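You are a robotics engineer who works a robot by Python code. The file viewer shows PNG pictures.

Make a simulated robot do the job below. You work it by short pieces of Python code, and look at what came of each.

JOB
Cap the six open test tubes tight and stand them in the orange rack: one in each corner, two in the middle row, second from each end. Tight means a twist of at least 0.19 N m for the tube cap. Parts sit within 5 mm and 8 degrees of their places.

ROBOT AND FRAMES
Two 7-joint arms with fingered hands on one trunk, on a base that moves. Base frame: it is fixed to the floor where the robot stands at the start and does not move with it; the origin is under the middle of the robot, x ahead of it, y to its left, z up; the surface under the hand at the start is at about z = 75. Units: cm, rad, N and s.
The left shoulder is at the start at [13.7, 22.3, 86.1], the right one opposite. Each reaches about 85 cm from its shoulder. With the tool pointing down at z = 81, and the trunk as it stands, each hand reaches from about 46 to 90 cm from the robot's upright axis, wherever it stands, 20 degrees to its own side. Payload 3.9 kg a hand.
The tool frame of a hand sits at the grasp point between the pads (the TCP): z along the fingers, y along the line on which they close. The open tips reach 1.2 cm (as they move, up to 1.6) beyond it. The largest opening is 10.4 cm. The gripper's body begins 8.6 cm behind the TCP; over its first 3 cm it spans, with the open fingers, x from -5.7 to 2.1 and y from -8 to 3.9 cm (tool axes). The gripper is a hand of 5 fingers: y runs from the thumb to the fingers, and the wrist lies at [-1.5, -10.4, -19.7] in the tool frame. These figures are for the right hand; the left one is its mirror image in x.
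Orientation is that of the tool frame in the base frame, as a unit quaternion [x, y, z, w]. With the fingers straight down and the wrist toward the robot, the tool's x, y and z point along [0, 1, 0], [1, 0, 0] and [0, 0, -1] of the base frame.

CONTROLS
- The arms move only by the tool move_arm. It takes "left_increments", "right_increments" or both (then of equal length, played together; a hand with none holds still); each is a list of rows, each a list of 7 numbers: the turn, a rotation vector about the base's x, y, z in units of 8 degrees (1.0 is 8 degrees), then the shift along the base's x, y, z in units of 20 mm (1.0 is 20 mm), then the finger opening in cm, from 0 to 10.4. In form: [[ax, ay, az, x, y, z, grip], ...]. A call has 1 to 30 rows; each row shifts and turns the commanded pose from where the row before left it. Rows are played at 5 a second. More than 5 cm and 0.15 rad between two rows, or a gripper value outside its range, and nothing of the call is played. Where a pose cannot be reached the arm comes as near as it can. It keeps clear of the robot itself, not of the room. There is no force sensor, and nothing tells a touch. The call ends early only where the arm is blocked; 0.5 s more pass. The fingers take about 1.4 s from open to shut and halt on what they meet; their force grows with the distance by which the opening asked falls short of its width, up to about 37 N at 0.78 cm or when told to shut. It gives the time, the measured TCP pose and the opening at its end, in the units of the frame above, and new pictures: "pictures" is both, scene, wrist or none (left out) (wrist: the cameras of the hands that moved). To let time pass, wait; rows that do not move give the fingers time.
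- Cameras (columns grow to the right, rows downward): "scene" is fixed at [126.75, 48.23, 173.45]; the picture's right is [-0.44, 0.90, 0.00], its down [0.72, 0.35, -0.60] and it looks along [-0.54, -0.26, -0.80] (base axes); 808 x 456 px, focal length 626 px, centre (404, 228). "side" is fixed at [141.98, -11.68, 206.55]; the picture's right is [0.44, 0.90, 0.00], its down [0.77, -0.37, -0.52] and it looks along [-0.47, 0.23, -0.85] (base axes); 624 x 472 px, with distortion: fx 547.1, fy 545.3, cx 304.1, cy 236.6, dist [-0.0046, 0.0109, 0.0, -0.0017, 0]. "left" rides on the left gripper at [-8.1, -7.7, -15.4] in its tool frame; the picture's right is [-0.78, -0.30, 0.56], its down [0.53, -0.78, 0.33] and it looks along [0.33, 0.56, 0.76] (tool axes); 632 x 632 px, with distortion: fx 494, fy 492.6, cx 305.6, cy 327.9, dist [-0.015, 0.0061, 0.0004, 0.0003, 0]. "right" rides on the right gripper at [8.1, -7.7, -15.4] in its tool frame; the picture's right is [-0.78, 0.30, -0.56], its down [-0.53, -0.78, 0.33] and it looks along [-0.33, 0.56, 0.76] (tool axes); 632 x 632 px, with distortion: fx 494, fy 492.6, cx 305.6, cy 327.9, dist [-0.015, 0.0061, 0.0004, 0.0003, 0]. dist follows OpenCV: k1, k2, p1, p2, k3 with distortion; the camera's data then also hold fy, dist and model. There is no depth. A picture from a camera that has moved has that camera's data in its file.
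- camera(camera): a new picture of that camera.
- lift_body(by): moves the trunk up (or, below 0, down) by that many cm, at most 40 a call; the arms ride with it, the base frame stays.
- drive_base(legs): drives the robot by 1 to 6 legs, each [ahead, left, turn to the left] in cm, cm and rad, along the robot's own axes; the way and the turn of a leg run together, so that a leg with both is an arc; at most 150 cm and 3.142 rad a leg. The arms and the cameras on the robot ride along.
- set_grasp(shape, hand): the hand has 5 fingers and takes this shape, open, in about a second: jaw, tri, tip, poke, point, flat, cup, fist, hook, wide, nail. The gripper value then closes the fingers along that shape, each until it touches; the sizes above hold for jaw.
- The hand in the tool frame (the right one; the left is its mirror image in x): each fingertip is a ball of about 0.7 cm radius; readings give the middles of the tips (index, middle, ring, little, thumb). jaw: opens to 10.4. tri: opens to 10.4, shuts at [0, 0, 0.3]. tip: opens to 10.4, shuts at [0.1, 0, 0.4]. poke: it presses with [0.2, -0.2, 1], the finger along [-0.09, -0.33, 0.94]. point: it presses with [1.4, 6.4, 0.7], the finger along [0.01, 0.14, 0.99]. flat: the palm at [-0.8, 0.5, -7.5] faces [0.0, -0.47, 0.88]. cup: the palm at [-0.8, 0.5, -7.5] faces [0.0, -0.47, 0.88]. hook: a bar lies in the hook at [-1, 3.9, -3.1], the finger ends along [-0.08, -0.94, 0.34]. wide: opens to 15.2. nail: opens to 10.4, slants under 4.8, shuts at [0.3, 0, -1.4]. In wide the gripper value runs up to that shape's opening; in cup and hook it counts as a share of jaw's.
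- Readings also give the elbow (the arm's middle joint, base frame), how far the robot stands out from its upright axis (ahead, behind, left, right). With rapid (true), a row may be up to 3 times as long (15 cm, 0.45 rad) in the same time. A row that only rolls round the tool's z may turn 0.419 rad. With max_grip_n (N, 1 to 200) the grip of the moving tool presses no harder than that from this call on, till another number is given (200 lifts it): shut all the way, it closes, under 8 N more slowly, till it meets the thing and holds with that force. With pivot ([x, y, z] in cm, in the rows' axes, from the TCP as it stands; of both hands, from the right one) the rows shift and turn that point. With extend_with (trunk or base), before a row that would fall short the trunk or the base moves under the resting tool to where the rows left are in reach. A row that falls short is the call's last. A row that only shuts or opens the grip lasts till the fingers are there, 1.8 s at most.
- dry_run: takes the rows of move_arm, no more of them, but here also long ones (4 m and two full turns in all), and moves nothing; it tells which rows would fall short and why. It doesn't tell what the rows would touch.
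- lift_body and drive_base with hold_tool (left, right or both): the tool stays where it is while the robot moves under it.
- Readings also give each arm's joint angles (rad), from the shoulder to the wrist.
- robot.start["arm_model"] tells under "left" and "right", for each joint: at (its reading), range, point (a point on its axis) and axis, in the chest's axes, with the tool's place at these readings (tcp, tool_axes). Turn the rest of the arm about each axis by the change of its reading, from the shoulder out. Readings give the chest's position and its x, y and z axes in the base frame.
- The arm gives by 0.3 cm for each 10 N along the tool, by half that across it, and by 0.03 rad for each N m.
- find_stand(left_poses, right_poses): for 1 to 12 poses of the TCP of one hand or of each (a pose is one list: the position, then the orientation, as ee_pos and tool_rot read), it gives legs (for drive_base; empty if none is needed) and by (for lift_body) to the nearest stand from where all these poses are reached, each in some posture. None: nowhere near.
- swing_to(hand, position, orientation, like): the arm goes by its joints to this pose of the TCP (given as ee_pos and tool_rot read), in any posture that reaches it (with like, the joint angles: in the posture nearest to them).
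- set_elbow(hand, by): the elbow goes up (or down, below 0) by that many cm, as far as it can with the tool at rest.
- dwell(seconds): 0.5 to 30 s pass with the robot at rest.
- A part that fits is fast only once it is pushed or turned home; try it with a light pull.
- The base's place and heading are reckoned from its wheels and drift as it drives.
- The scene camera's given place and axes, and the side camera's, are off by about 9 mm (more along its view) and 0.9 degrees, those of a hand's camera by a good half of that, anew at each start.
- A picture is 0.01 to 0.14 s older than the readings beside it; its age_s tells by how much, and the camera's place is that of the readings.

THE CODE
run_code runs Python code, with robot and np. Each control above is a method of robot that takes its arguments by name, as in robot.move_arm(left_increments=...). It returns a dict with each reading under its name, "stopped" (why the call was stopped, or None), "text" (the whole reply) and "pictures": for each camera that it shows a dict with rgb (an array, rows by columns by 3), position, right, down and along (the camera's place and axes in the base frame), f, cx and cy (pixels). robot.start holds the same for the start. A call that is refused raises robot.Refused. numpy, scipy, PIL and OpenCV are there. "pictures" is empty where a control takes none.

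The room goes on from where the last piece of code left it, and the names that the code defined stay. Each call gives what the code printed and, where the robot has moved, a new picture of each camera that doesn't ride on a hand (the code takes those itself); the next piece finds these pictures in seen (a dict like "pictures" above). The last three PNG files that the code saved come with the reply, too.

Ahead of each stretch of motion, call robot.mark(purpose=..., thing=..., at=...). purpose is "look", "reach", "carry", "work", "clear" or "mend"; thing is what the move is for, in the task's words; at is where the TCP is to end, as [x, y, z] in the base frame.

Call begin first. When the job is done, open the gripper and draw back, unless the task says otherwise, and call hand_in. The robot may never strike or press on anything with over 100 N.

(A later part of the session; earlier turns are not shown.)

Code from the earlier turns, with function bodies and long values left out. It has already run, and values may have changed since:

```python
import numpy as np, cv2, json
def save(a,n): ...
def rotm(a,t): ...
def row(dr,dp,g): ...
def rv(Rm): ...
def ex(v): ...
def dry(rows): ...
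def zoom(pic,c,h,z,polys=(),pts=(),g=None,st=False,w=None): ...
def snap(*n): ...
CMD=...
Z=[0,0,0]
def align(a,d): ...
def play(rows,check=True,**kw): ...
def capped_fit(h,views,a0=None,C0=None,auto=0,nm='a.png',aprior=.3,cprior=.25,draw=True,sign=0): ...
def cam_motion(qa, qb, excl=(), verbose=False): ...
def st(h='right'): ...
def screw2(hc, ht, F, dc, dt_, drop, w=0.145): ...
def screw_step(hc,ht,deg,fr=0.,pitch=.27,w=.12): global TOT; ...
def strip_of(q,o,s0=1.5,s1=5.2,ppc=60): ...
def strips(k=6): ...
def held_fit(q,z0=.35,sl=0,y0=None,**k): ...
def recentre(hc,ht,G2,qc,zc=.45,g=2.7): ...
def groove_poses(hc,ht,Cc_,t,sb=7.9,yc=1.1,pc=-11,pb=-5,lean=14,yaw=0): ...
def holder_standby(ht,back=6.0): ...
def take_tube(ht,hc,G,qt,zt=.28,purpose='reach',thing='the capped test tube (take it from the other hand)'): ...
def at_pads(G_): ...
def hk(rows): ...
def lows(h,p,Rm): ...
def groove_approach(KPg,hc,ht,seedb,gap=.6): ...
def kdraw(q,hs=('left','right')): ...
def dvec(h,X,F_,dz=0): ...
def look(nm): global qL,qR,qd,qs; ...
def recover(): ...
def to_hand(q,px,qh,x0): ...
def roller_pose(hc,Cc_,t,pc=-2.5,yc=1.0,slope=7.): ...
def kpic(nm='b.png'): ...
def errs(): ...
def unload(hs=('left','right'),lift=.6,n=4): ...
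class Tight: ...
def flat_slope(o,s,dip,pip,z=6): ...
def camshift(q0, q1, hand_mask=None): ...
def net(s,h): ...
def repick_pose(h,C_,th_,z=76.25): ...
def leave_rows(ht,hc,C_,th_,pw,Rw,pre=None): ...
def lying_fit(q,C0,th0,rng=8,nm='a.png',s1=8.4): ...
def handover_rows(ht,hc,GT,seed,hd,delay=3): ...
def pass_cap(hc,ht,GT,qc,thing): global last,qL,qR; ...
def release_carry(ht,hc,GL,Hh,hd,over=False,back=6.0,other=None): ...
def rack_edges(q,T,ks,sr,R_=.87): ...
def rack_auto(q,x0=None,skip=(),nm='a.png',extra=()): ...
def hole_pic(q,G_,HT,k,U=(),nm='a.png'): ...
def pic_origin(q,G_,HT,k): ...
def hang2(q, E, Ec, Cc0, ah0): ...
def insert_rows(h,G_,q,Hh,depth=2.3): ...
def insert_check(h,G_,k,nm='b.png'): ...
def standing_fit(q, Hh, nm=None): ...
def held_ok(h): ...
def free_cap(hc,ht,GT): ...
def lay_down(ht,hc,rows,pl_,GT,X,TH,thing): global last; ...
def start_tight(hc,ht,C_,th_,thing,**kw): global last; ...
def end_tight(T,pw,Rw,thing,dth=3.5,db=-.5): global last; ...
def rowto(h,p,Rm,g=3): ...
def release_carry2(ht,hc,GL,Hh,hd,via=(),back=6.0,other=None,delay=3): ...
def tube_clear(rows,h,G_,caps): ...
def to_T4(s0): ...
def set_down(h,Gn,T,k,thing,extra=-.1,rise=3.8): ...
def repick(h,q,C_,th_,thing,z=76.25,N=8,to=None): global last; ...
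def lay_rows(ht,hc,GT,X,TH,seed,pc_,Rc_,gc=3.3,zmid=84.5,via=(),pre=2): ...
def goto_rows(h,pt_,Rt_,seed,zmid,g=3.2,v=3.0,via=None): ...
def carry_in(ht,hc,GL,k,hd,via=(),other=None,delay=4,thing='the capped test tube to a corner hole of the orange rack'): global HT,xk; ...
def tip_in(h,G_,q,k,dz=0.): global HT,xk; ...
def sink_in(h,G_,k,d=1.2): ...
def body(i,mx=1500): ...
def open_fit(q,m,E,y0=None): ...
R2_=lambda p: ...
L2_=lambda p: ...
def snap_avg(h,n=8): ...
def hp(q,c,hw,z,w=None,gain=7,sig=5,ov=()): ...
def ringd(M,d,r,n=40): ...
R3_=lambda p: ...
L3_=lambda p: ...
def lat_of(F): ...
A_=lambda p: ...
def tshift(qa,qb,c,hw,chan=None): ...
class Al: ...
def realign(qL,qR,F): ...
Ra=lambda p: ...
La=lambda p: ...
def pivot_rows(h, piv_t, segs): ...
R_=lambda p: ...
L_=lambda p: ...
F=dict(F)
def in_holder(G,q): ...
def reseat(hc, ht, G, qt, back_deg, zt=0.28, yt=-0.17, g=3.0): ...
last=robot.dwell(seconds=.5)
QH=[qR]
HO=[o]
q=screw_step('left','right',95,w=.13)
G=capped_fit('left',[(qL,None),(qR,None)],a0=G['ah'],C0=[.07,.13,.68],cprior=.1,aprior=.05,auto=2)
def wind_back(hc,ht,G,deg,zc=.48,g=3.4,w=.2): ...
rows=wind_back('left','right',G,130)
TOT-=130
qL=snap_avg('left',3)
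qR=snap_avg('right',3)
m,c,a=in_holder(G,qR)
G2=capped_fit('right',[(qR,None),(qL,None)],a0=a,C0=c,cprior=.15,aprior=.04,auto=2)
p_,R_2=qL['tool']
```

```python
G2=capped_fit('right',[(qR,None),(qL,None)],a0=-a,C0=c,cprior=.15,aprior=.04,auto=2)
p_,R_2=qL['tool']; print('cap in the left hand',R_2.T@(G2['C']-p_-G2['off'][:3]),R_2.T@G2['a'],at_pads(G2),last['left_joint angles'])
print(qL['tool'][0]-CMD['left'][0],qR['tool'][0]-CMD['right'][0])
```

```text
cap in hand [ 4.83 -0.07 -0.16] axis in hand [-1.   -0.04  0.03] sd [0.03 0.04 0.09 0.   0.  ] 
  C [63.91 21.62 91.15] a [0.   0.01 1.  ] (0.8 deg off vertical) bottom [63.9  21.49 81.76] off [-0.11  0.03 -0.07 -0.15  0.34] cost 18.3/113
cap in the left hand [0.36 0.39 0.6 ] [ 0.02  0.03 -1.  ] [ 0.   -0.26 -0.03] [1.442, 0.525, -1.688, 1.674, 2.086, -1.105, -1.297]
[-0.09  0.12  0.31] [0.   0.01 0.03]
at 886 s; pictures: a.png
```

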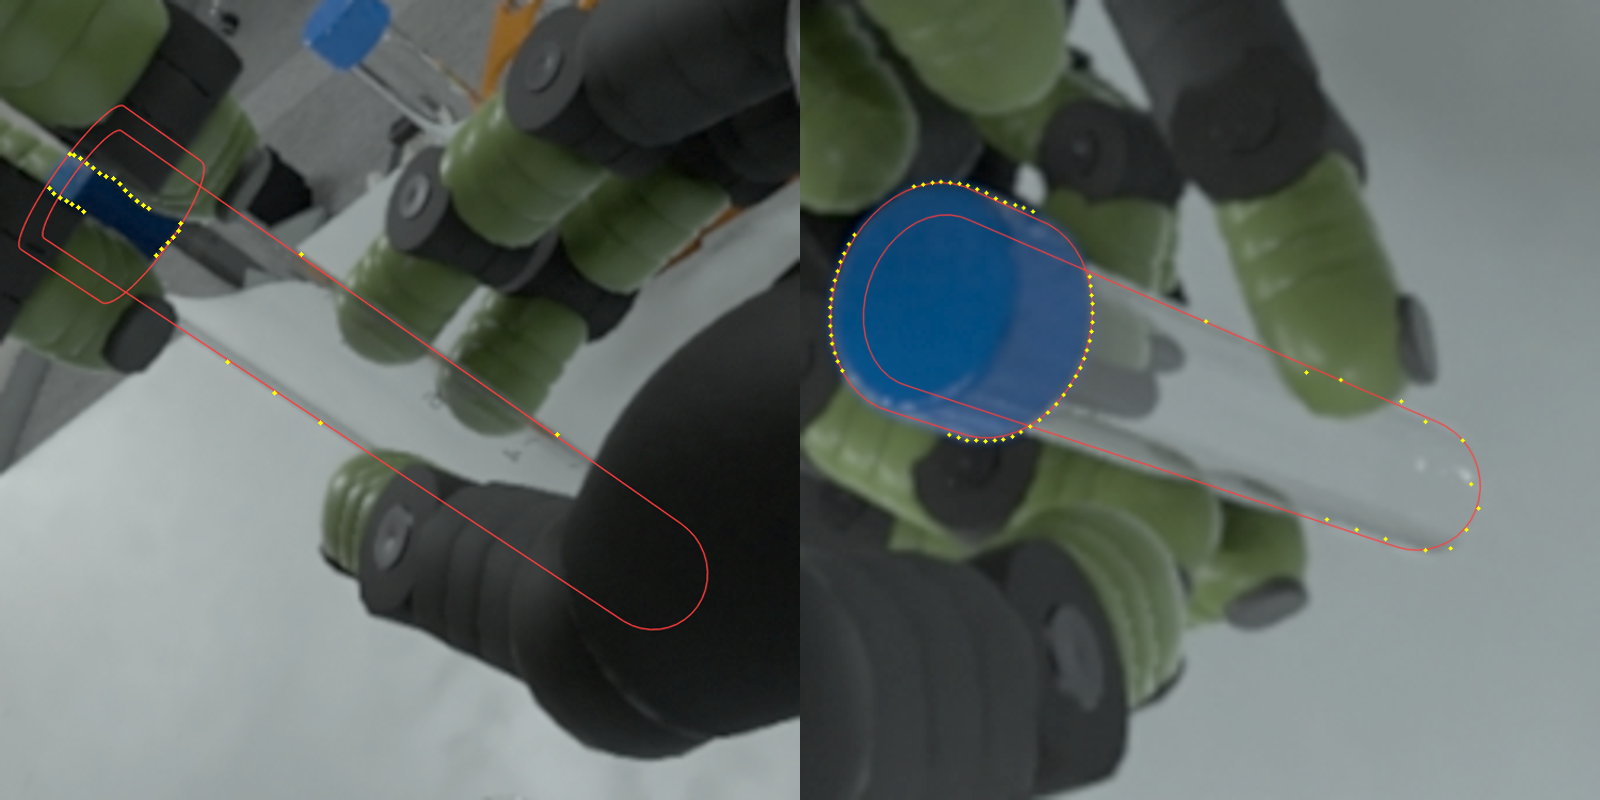

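```python
c,G3=recentre('left','right',G2,qL,zc=.45,g=2.9); print(at_pads(G3))
```

```text
left err [-0.11 -0.08  0.28] [ 0. -0. -0.]
cap in hand [ 4.82 -0.13 -0.28] axis in hand [-1.   -0.03  0.05] sd [0.03 0.04 0.09 0.01 0.  ] 
  C [63.87 21.47 91.13] a [-0.01 -0.01  1.  ] (0.7 deg off vertical) bottom [63.96 21.54 81.73] off [-0.04  0.06 -0.05  0.07  0.09] cost 13.4/86
cap in the taking hand [-0.08  0.2   0.44] [-0.01  0.02 -1.  ]
[ 0.   -0.27 -0.04]
at 887 s; pictures: scene, side, a.png
```

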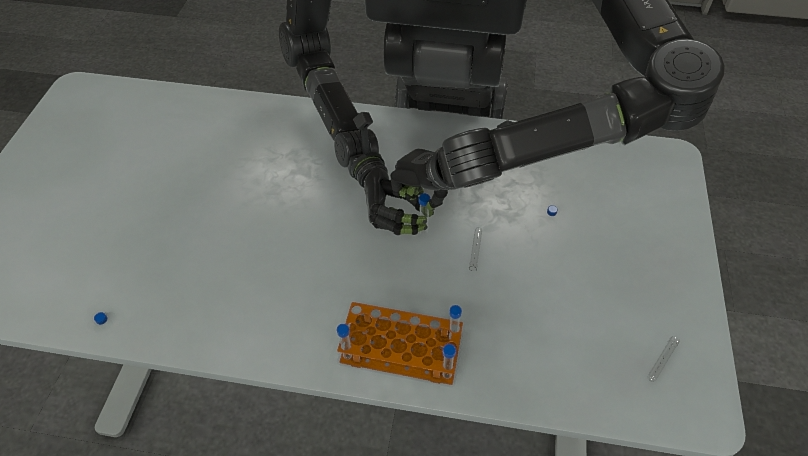

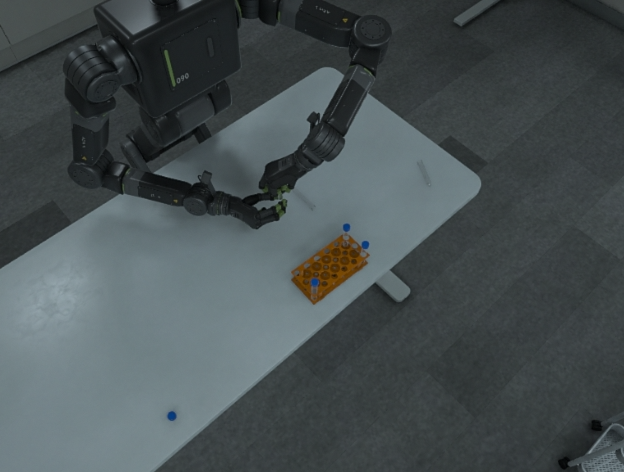

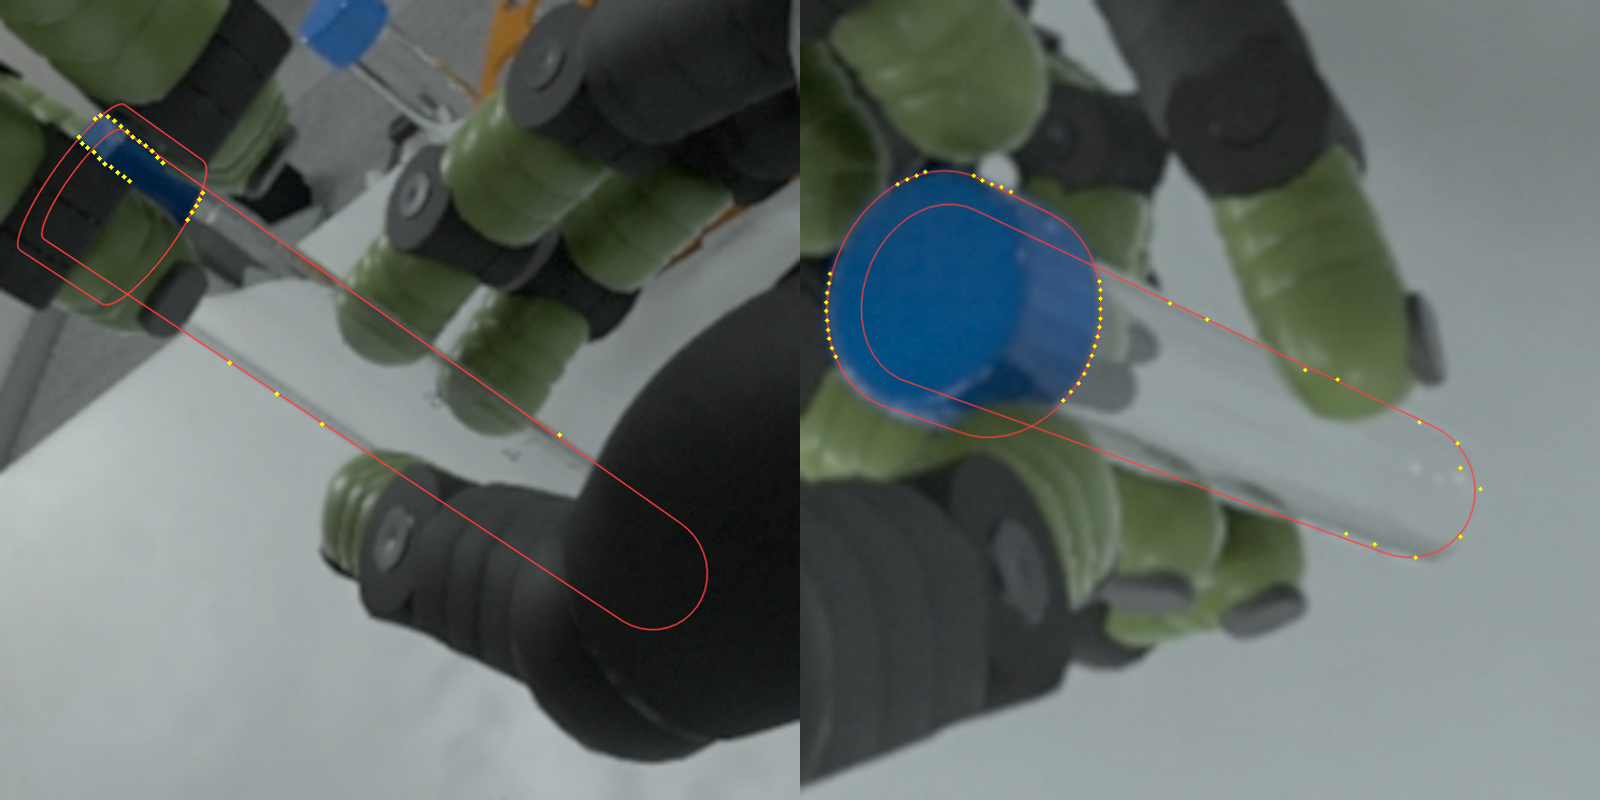

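```python
play({'left':[row(Z,Z,0)]},free=False,max_grip_n=15); last=robot.dwell(seconds=.5); st('left'); st('right')
qL,qR=snap('left','right'); o=held_fit(qR,z0=-.2,sl=-.05); print(o['z'],o['sl'],o['y0'])
G=capped_fit('left',[(qL,None),(qR,None)],a0=[0,0,1],C0=[0,.12,.48],cprior=.1,aprior=.04,auto=2); in_holder(G,qR)
F['d']=G['a']; F['Cc']=np.array([G['Cc'][0]*.5+.01,G['Cc'][1]*.5+.055,G['Cc'][2]]); F['Mt']=o['Mt']; F['dt']=o['dt']; print(F['Cc'])
robot.mark(purpose='work',thing='screw the fourth cap on',at=[float(v) for v in CMD['left'][0]])
QH=[qR]; HO=[o]
if -.5<o['z']<.3:
    q=screw_step('left','right',75,w=.13); print(cam_motion(QH[0],q).round(2)); st('left'); st('right'); print(last['left_joint angles'])
    save(strips(),'b.png'); save(HO[-1]['im'],'c.png')
```

```text
left err [-0.12 -0.03  0.3 ] [0. 0. 0.]
   left w 1.21 I [-0.93, 1.23, 0.37] M [0.92, 0.92, 0.26] T [-0.05, -1.51, 0.22]
   right w 0.78 I [0.86, 0.89, 0.36] M [-0.91, 0.9, 0.46] T [-0.04, -1.49, 0.3]
-0.23824850298015596 -0.067293958015298 -0.2975
cap in hand [-0.11  0.15  0.5 ] axis in hand [ 0.01 -0.01  1.  ] sd [0.04 0.04 0.07 0.   0.  ] 
  C [63.89 21.55 91.09] a [-0.01  0.01  1.  ] (0.7 deg off vertical) bottom [63.99 21.48 81.69] off [ 0.04  0.01 -0.01  0.01  0.  ] cost 14.8/63
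tube at the pads [ 0.   -0.28 -0.07] cap [ 4.77 -0.15 -0.23] axis [ 1.    0.03 -0.03]
[-0.04  0.13  0.5 ]
   left err [-0.1   0.17  0.21] [ 0. -0. -0.]
240 z -0.23 slope -0.16 tips [[1.02, 0.41], [0.9, 0.46], [-1.5, 0.29]] q [1.979, -1.81, -2.285]
[ 0.29  1.58 -0.88  0.65 -0.54 -0.31]
   left w 1.05 I [-0.93, 1.23, 0.37] M [0.98, 0.96, 0.38] T [0.03, -1.51, 0.31]
   right w 0.82 I [0.83, 1.02, 0.41] M [-0.91, 0.9, 0.46] T [0.08, -1.5, 0.29]
[1.478, 0.096, -1.738, 1.335, 1.979, -1.81, -2.285]
at 892 s; pictures: scene, side, a.png, b.png, c.png
```

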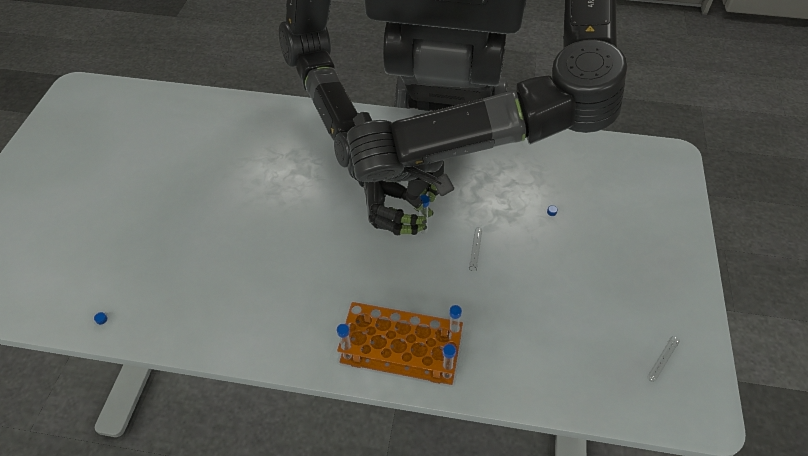

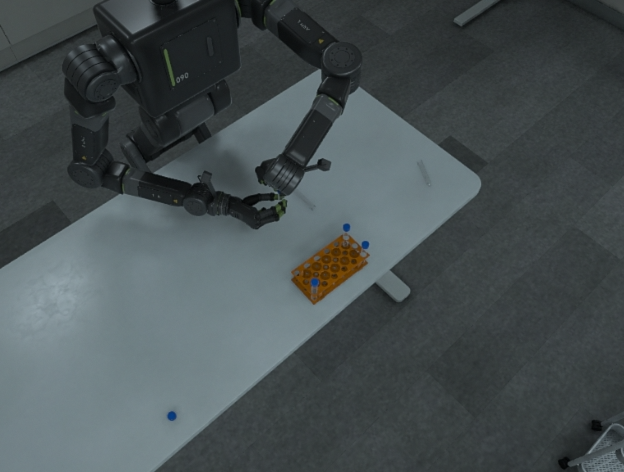

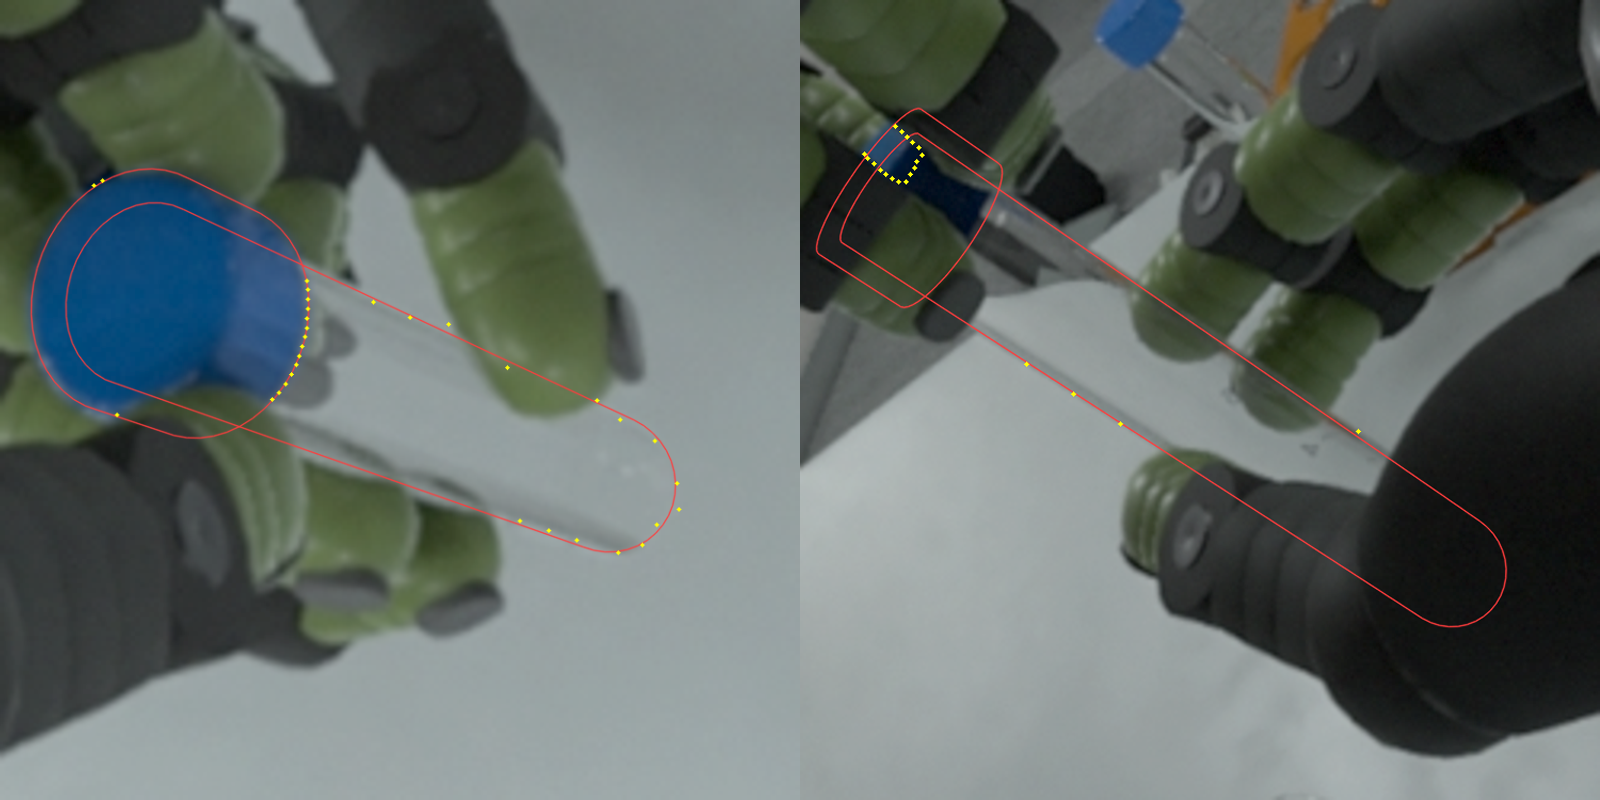

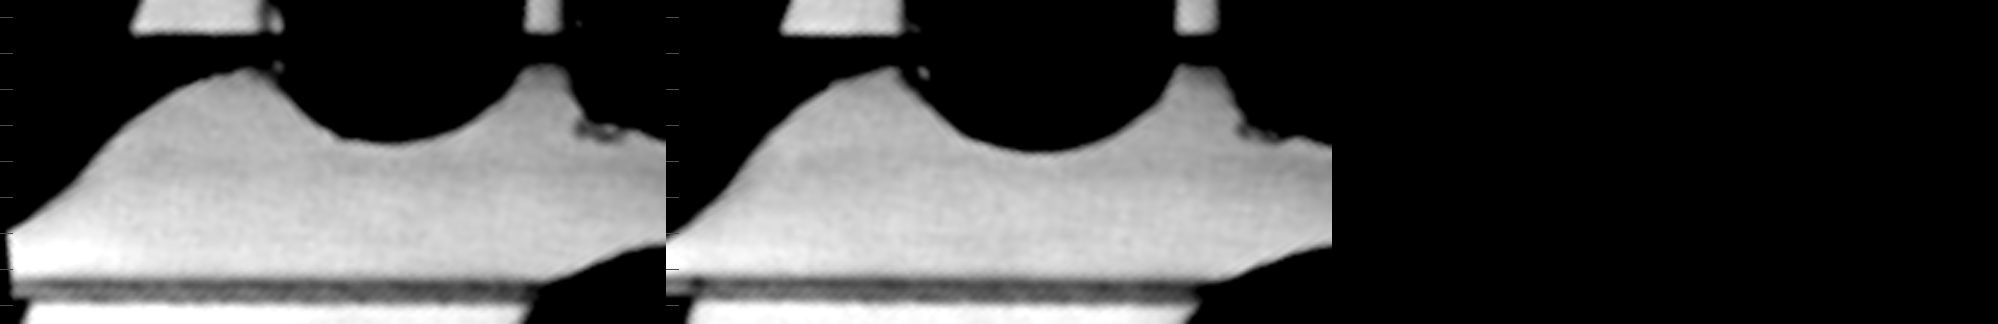

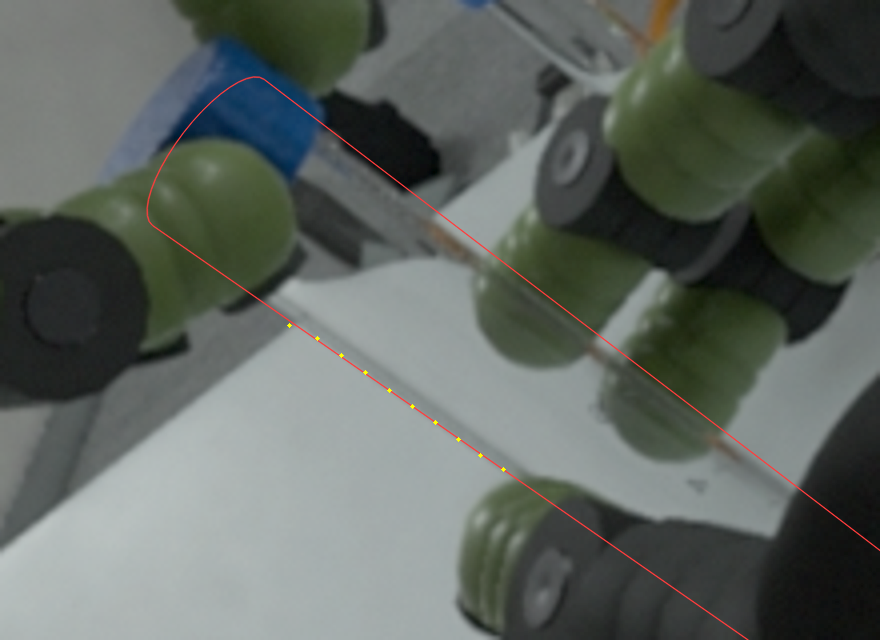

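```python
def strips2(k=6,s0=2.5,s1=7.2):
    ims=[]
    for q,o in list(zip(QH,HO))[-k:]:
        a=strip_of(q,o,s0,s1,ppc=45); a=np.clip((a-np.percentile(a,75))*3.5+190,0,255).astype(np.uint8); a=cv2.resize(a,None,fx=3,fy=3,interpolation=cv2.INTER_CUBIC); a=np.dstack([a]*3)
        for t in np.arange(-.8,.81,.2): cv2.line(a,(0,int((t+.9)*135)),(12,int((t+.9)*135)),(255,0,0),1)
        ims.append(a)
    ims+=[ims[0]*0]*(-len(ims)%3)
    return np.vstack([np.hstack(ims[i:i+3]) for i in range(0,len(ims),3)])
q=screw_step('left','right',20,w=.1); print(cam_motion(QH[0],q).round(2)); st('left'); st('right')
save(strips2(),'b.png')
```

```text
left err [-0.08  0.16  0.24] [0. 0. 0.]
260 z -0.26 slope -0.20 tips [[1.02, 0.41], [0.89, 0.39], [-1.5, 0.29]] q [1.892, -1.888, -2.531]
[ 0.51  1.11 -0.82 -0.59 -1.1   0.53]
   left w 1.04 I [-0.93, 1.23, 0.37] M [0.93, 0.88, 0.27] T [0.03, -1.51, 0.31]
   right w 0.82 I [0.83, 1.02, 0.41] M [-0.93, 0.89, 0.39] T [0.08, -1.5, 0.29]
at 893 s; pictures: scene, side, b.png
```

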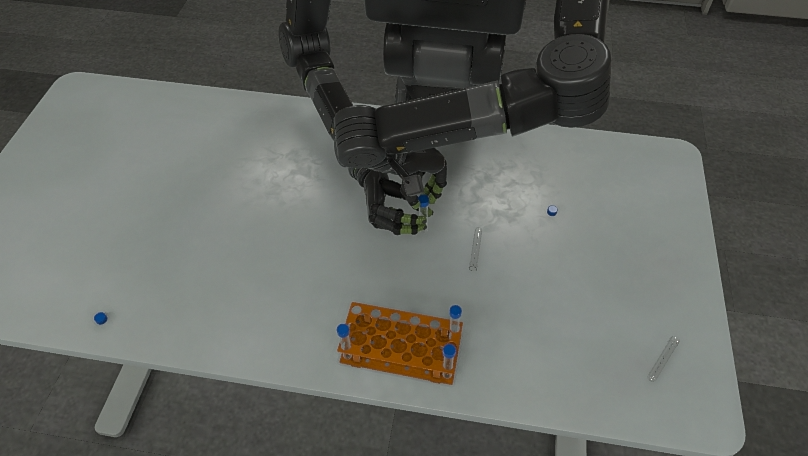

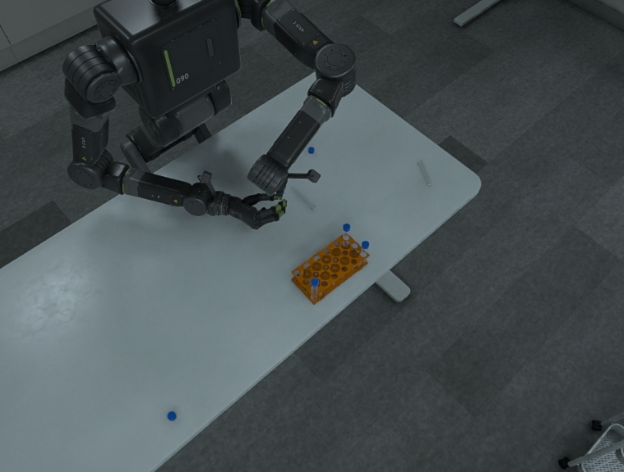

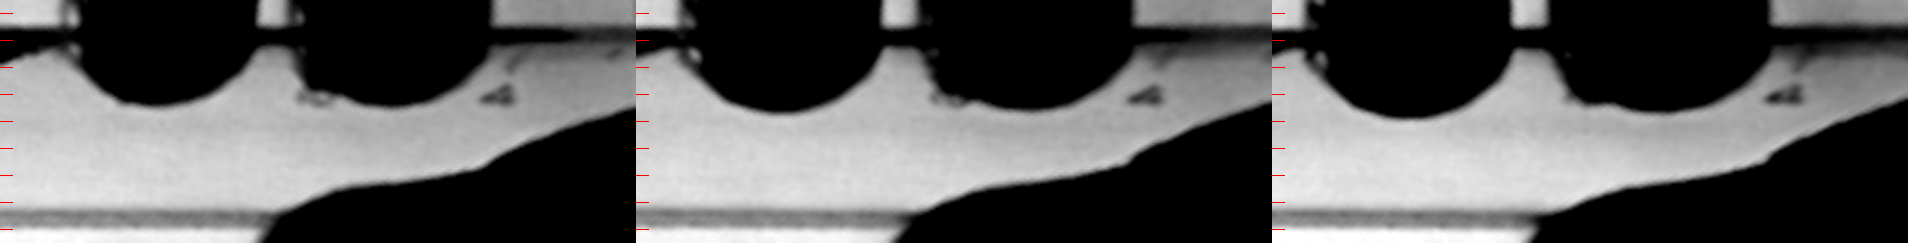

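```python
qL=snap_avg('left',3); qR=snap_avg('right',3)
G=capped_fit('left',[(qL,None),(qR,None)],a0=[0,0,1],C0=[0,.12,.5],cprior=.2,aprior=.1,auto=3); in_holder(G,qR); print(CMD['left'][0],qL['tool'][0],CMD['right'][0],qR['tool'][0])
```

```text
cap in hand [-0.14  0.02  0.41] axis in hand [0.01 0.03 1.  ] sd [0.04 0.04 0.08 0.01 0.01] 
  C [64.17 21.57 91.2 ] a [ 0.02 -0.02  1.  ] (1.8 deg off vertical) bottom [63.93 21.75 81.8 ] off [-0.09  0.1  -0.   -0.22 -0.09] cost 10.4/93
tube at the pads [ 0.   -0.15  0.02] cap [ 4.77  0.17 -0.26] axis [ 1.    0.07 -0.06]
[64.13 21.32 91.3 ] [64.12 21.43 91.61] [64.16 21.56 86.3 ] [64.29 21.53 86.42]
at 893 s; pictures: a.png
```

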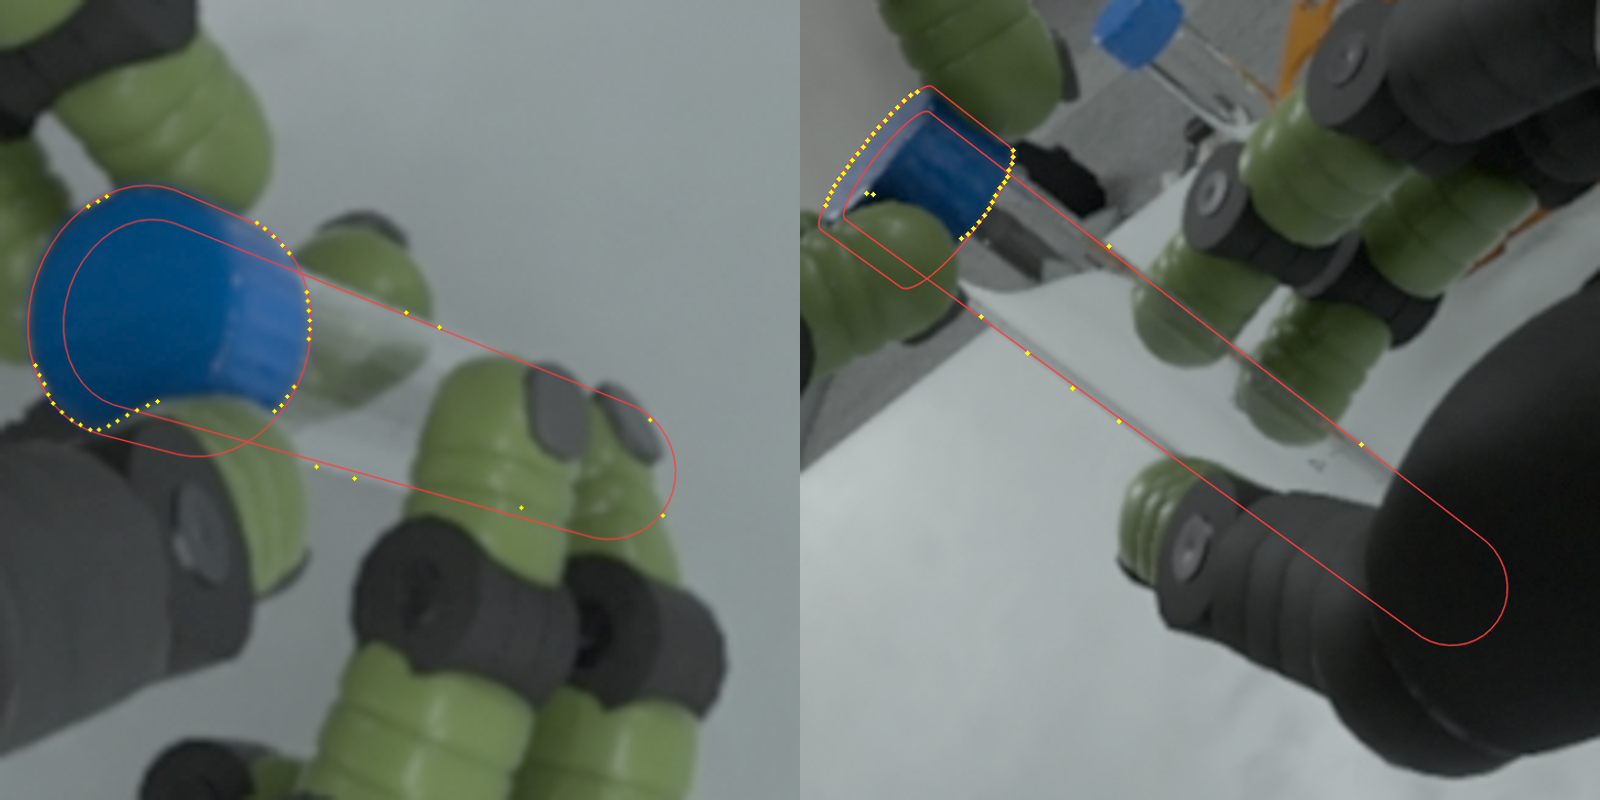

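```python
def screw_step(hc,ht,deg,fr=0.,pitch=.27,w=.12,shift=None):
    global TOT
    rows=screw2(hc,ht,F,deg*(1-fr),deg*fr,deg/360*pitch,w=w)
    if shift is not None:
        n=len(rows[hc])
        for r_ in rows[hc]:
            for k in range(3): r_[3+k]+=shift[k]/2/n
    play(rows,free=False); TOT+=deg
    q=snap(ht); QH.append(q); s=q['state']; o=held_fit(q,z0=HO[-1]['z'],sl=HO[-1]['sl']); HO.append(o or HO[-1])
    print(TOT,'z %.2f slope %.2f'%(HO[-1]['z'],HO[-1]['sl']),'tips',[s[ht+'_fingertips'][k][1:] for k in(0,1,4)],'q',s[hc+'_joint angles'][4:])
    return q
F['d']=G['a']; F['Cc']=np.array([-.1,.05,.45])
q=screw_step('left','right',16,w=.1,shift=CMD['right'][1]@[0,-.2,.1]); print(cam_motion(QH[0],q).round(2)); st('left'); st('right')
save(strips2(),'b.png')
```

```text
left err [-0.02  0.08  0.24] [ 0.01 -0.    0.  ]
276 z -0.22 slope -0.11 tips [[0.92, 0.35], [0.89, 0.39], [-1.46, 0.25]] q [1.847, -1.861, -2.735]
[ 0.79  0.92 -0.55 -0.59 -0.99  0.3 ]
   left w 0.99 I [-0.79, 1.23, 0.34] M [0.86, 0.88, 0.35] T [0.03, -1.51, 0.31]
   right w 0.74 I [0.9, 0.92, 0.35] M [-0.93, 0.89, 0.39] T [0.06, -1.46, 0.25]
at 895 s; pictures: scene, side, b.png
```

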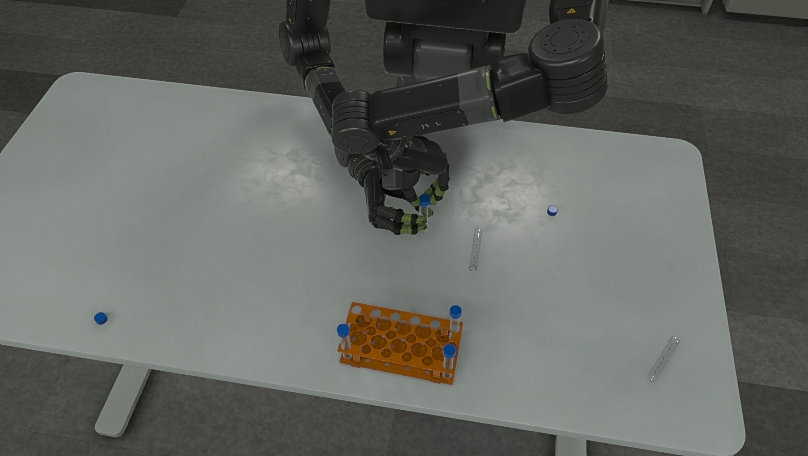

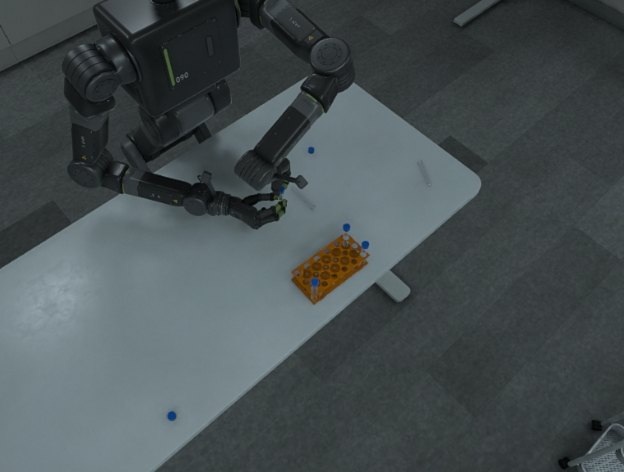

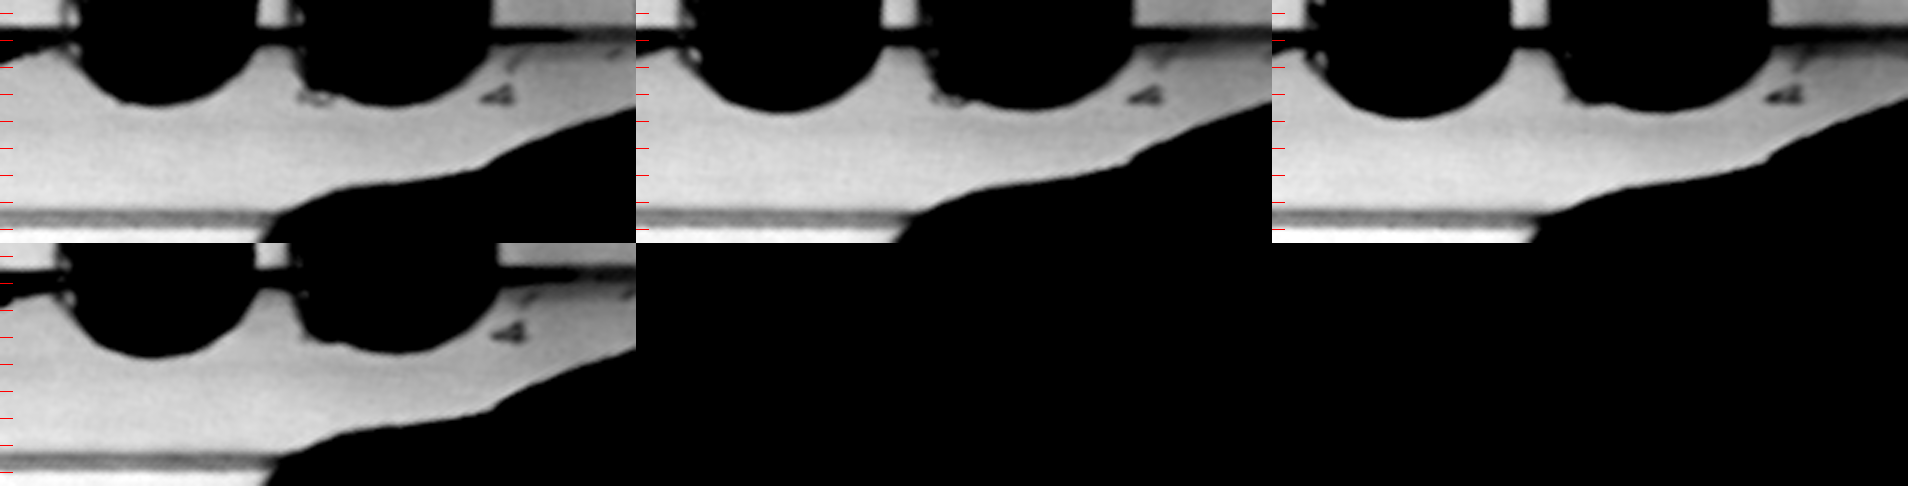

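```python
q=screw_step('left','right',14,w=.1); print(cam_motion(QH[0],q).round(2)); st('left'); st('right')
save(strips2(),'b.png')
```

```text
left err [-0.19 -0.04  0.36] [-0. -0.  0.]
290 z -0.67 slope -0.12 tips [[0.59, 0.27], [0.25, 0.24], [-0.68, 0.19]] q [1.749, -1.869, -2.901]
[ 0.63  1.83  0.34 -0.21  0.15 -0.43]
   left w 0.99 I [-0.79, 1.23, 0.34] M [0.93, 1.03, 0.49] T [0.2, -1.59, 0.32]
   right w 0.55 I [0.87, 0.59, 0.27] M [-0.87, 0.25, 0.24] T [-0.1, -0.68, 0.19]
at 896 s; pictures: scene, side, b.png
```

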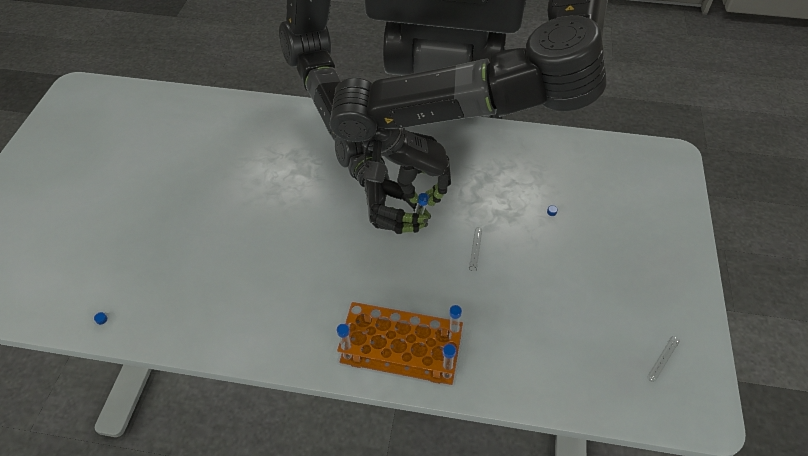

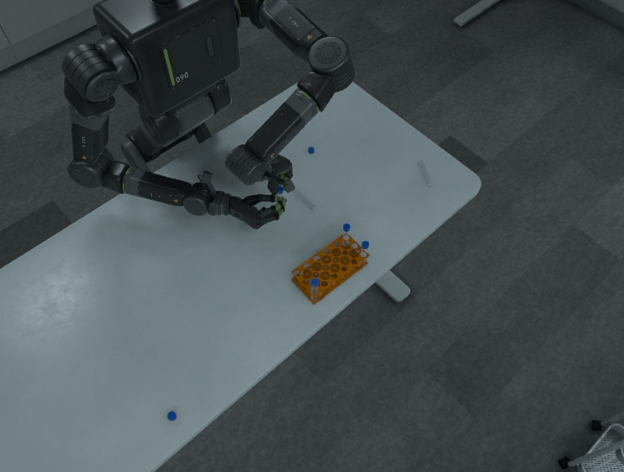

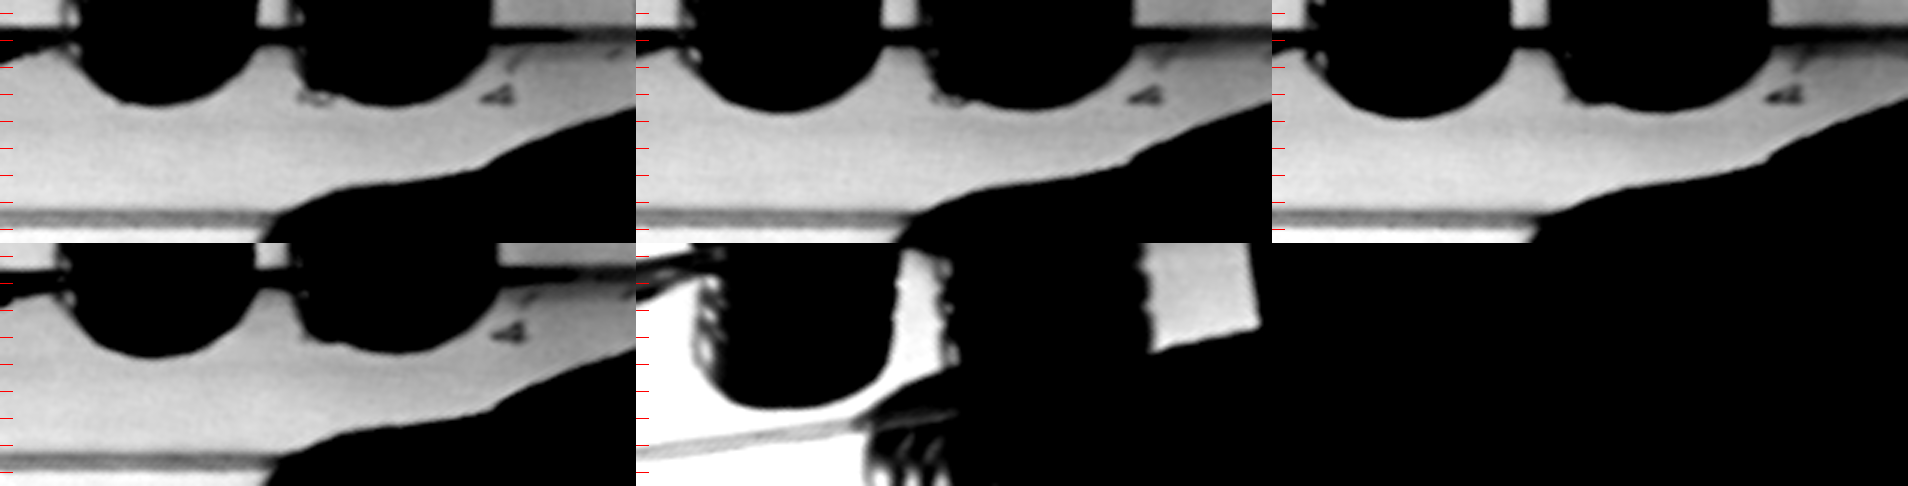

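```python
qL=snap_avg('left',3); qR=snap_avg('right',3)
save(np.hstack([zoom(qR,(290,420),90,5,g=.7,w=120),zoom(qL,(350,430),90,5,g=.7,w=80)]),'b.png')
```

```text
at 896 s; pictures: b.png
```

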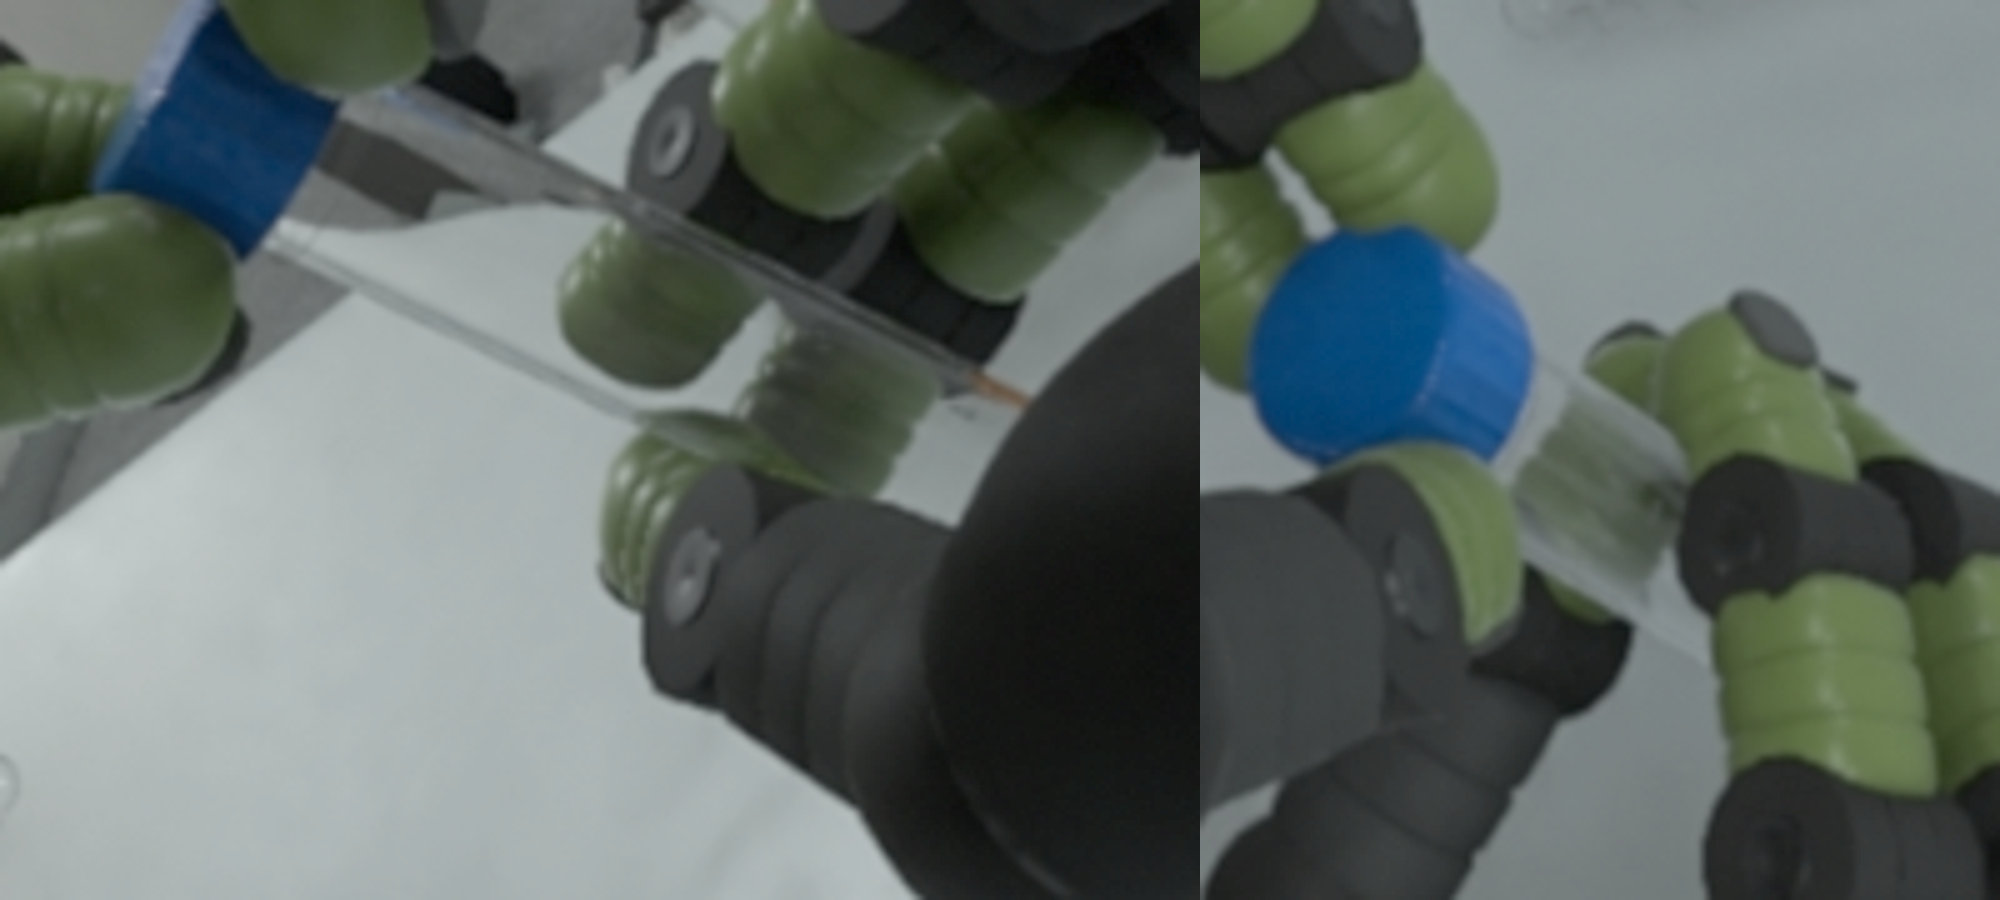

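```python
robot.mark(purpose='mend',thing='fourth tube rolled out of the pinch at the seat: grip it anew',at=[float(v) for v in CMD['right'][0]-CMD['right'][1][:,2]*.6])
play({'right':[row(Z,Z,3.2)]},free=False)
qL=snap_avg('left',4); qR=snap_avg('right',4); st('left'); st('right')
save(np.hstack([zoom(qR,(290,420),90,5,g=.7,w=120),zoom(qL,(350,430),90,5,g=.7,w=80)]),'b.png')
G=capped_fit('left',[(qL,None),(qR,None)],a0=[0,-.08,1],C0=[-.1,.08,.5],cprior=.2,aprior=.15,auto=3); in_holder(G,qR)
```

```text
right err [ 0.02 -0.03  0.06] [ 0.  0. -0.]
   left w 0.99 I [-0.72, 1.07, 0.39] M [0.9, 0.95, 0.49] T [-0.07, -1.58, 0.28]
   right w 3.31 I [0.85, 2.28, 0.39] M [-0.92, 2.33, 0.39] T [0.06, -2.31, 0.29]
cap in hand [-0.1  -0.01  0.44] axis in hand [-0.03 -0.04  1.  ] sd [0.04 0.04 0.08 0.01 0.01] 
  C [63.86 21.61 91.19] a [-0.05  0.02  1.  ] (3.0 deg off vertical) bottom [64.3  21.39 81.8 ] off [-0.07  0.04  0.01 -0.11  0.42] cost 9.7/99
tube at the pads [ 0.   -0.06 -0.05] cap [ 4.79 -0.1  -0.15] axis [ 1.   -0.01 -0.02]
at 898 s; pictures: scene, side, b.png, a.png
```

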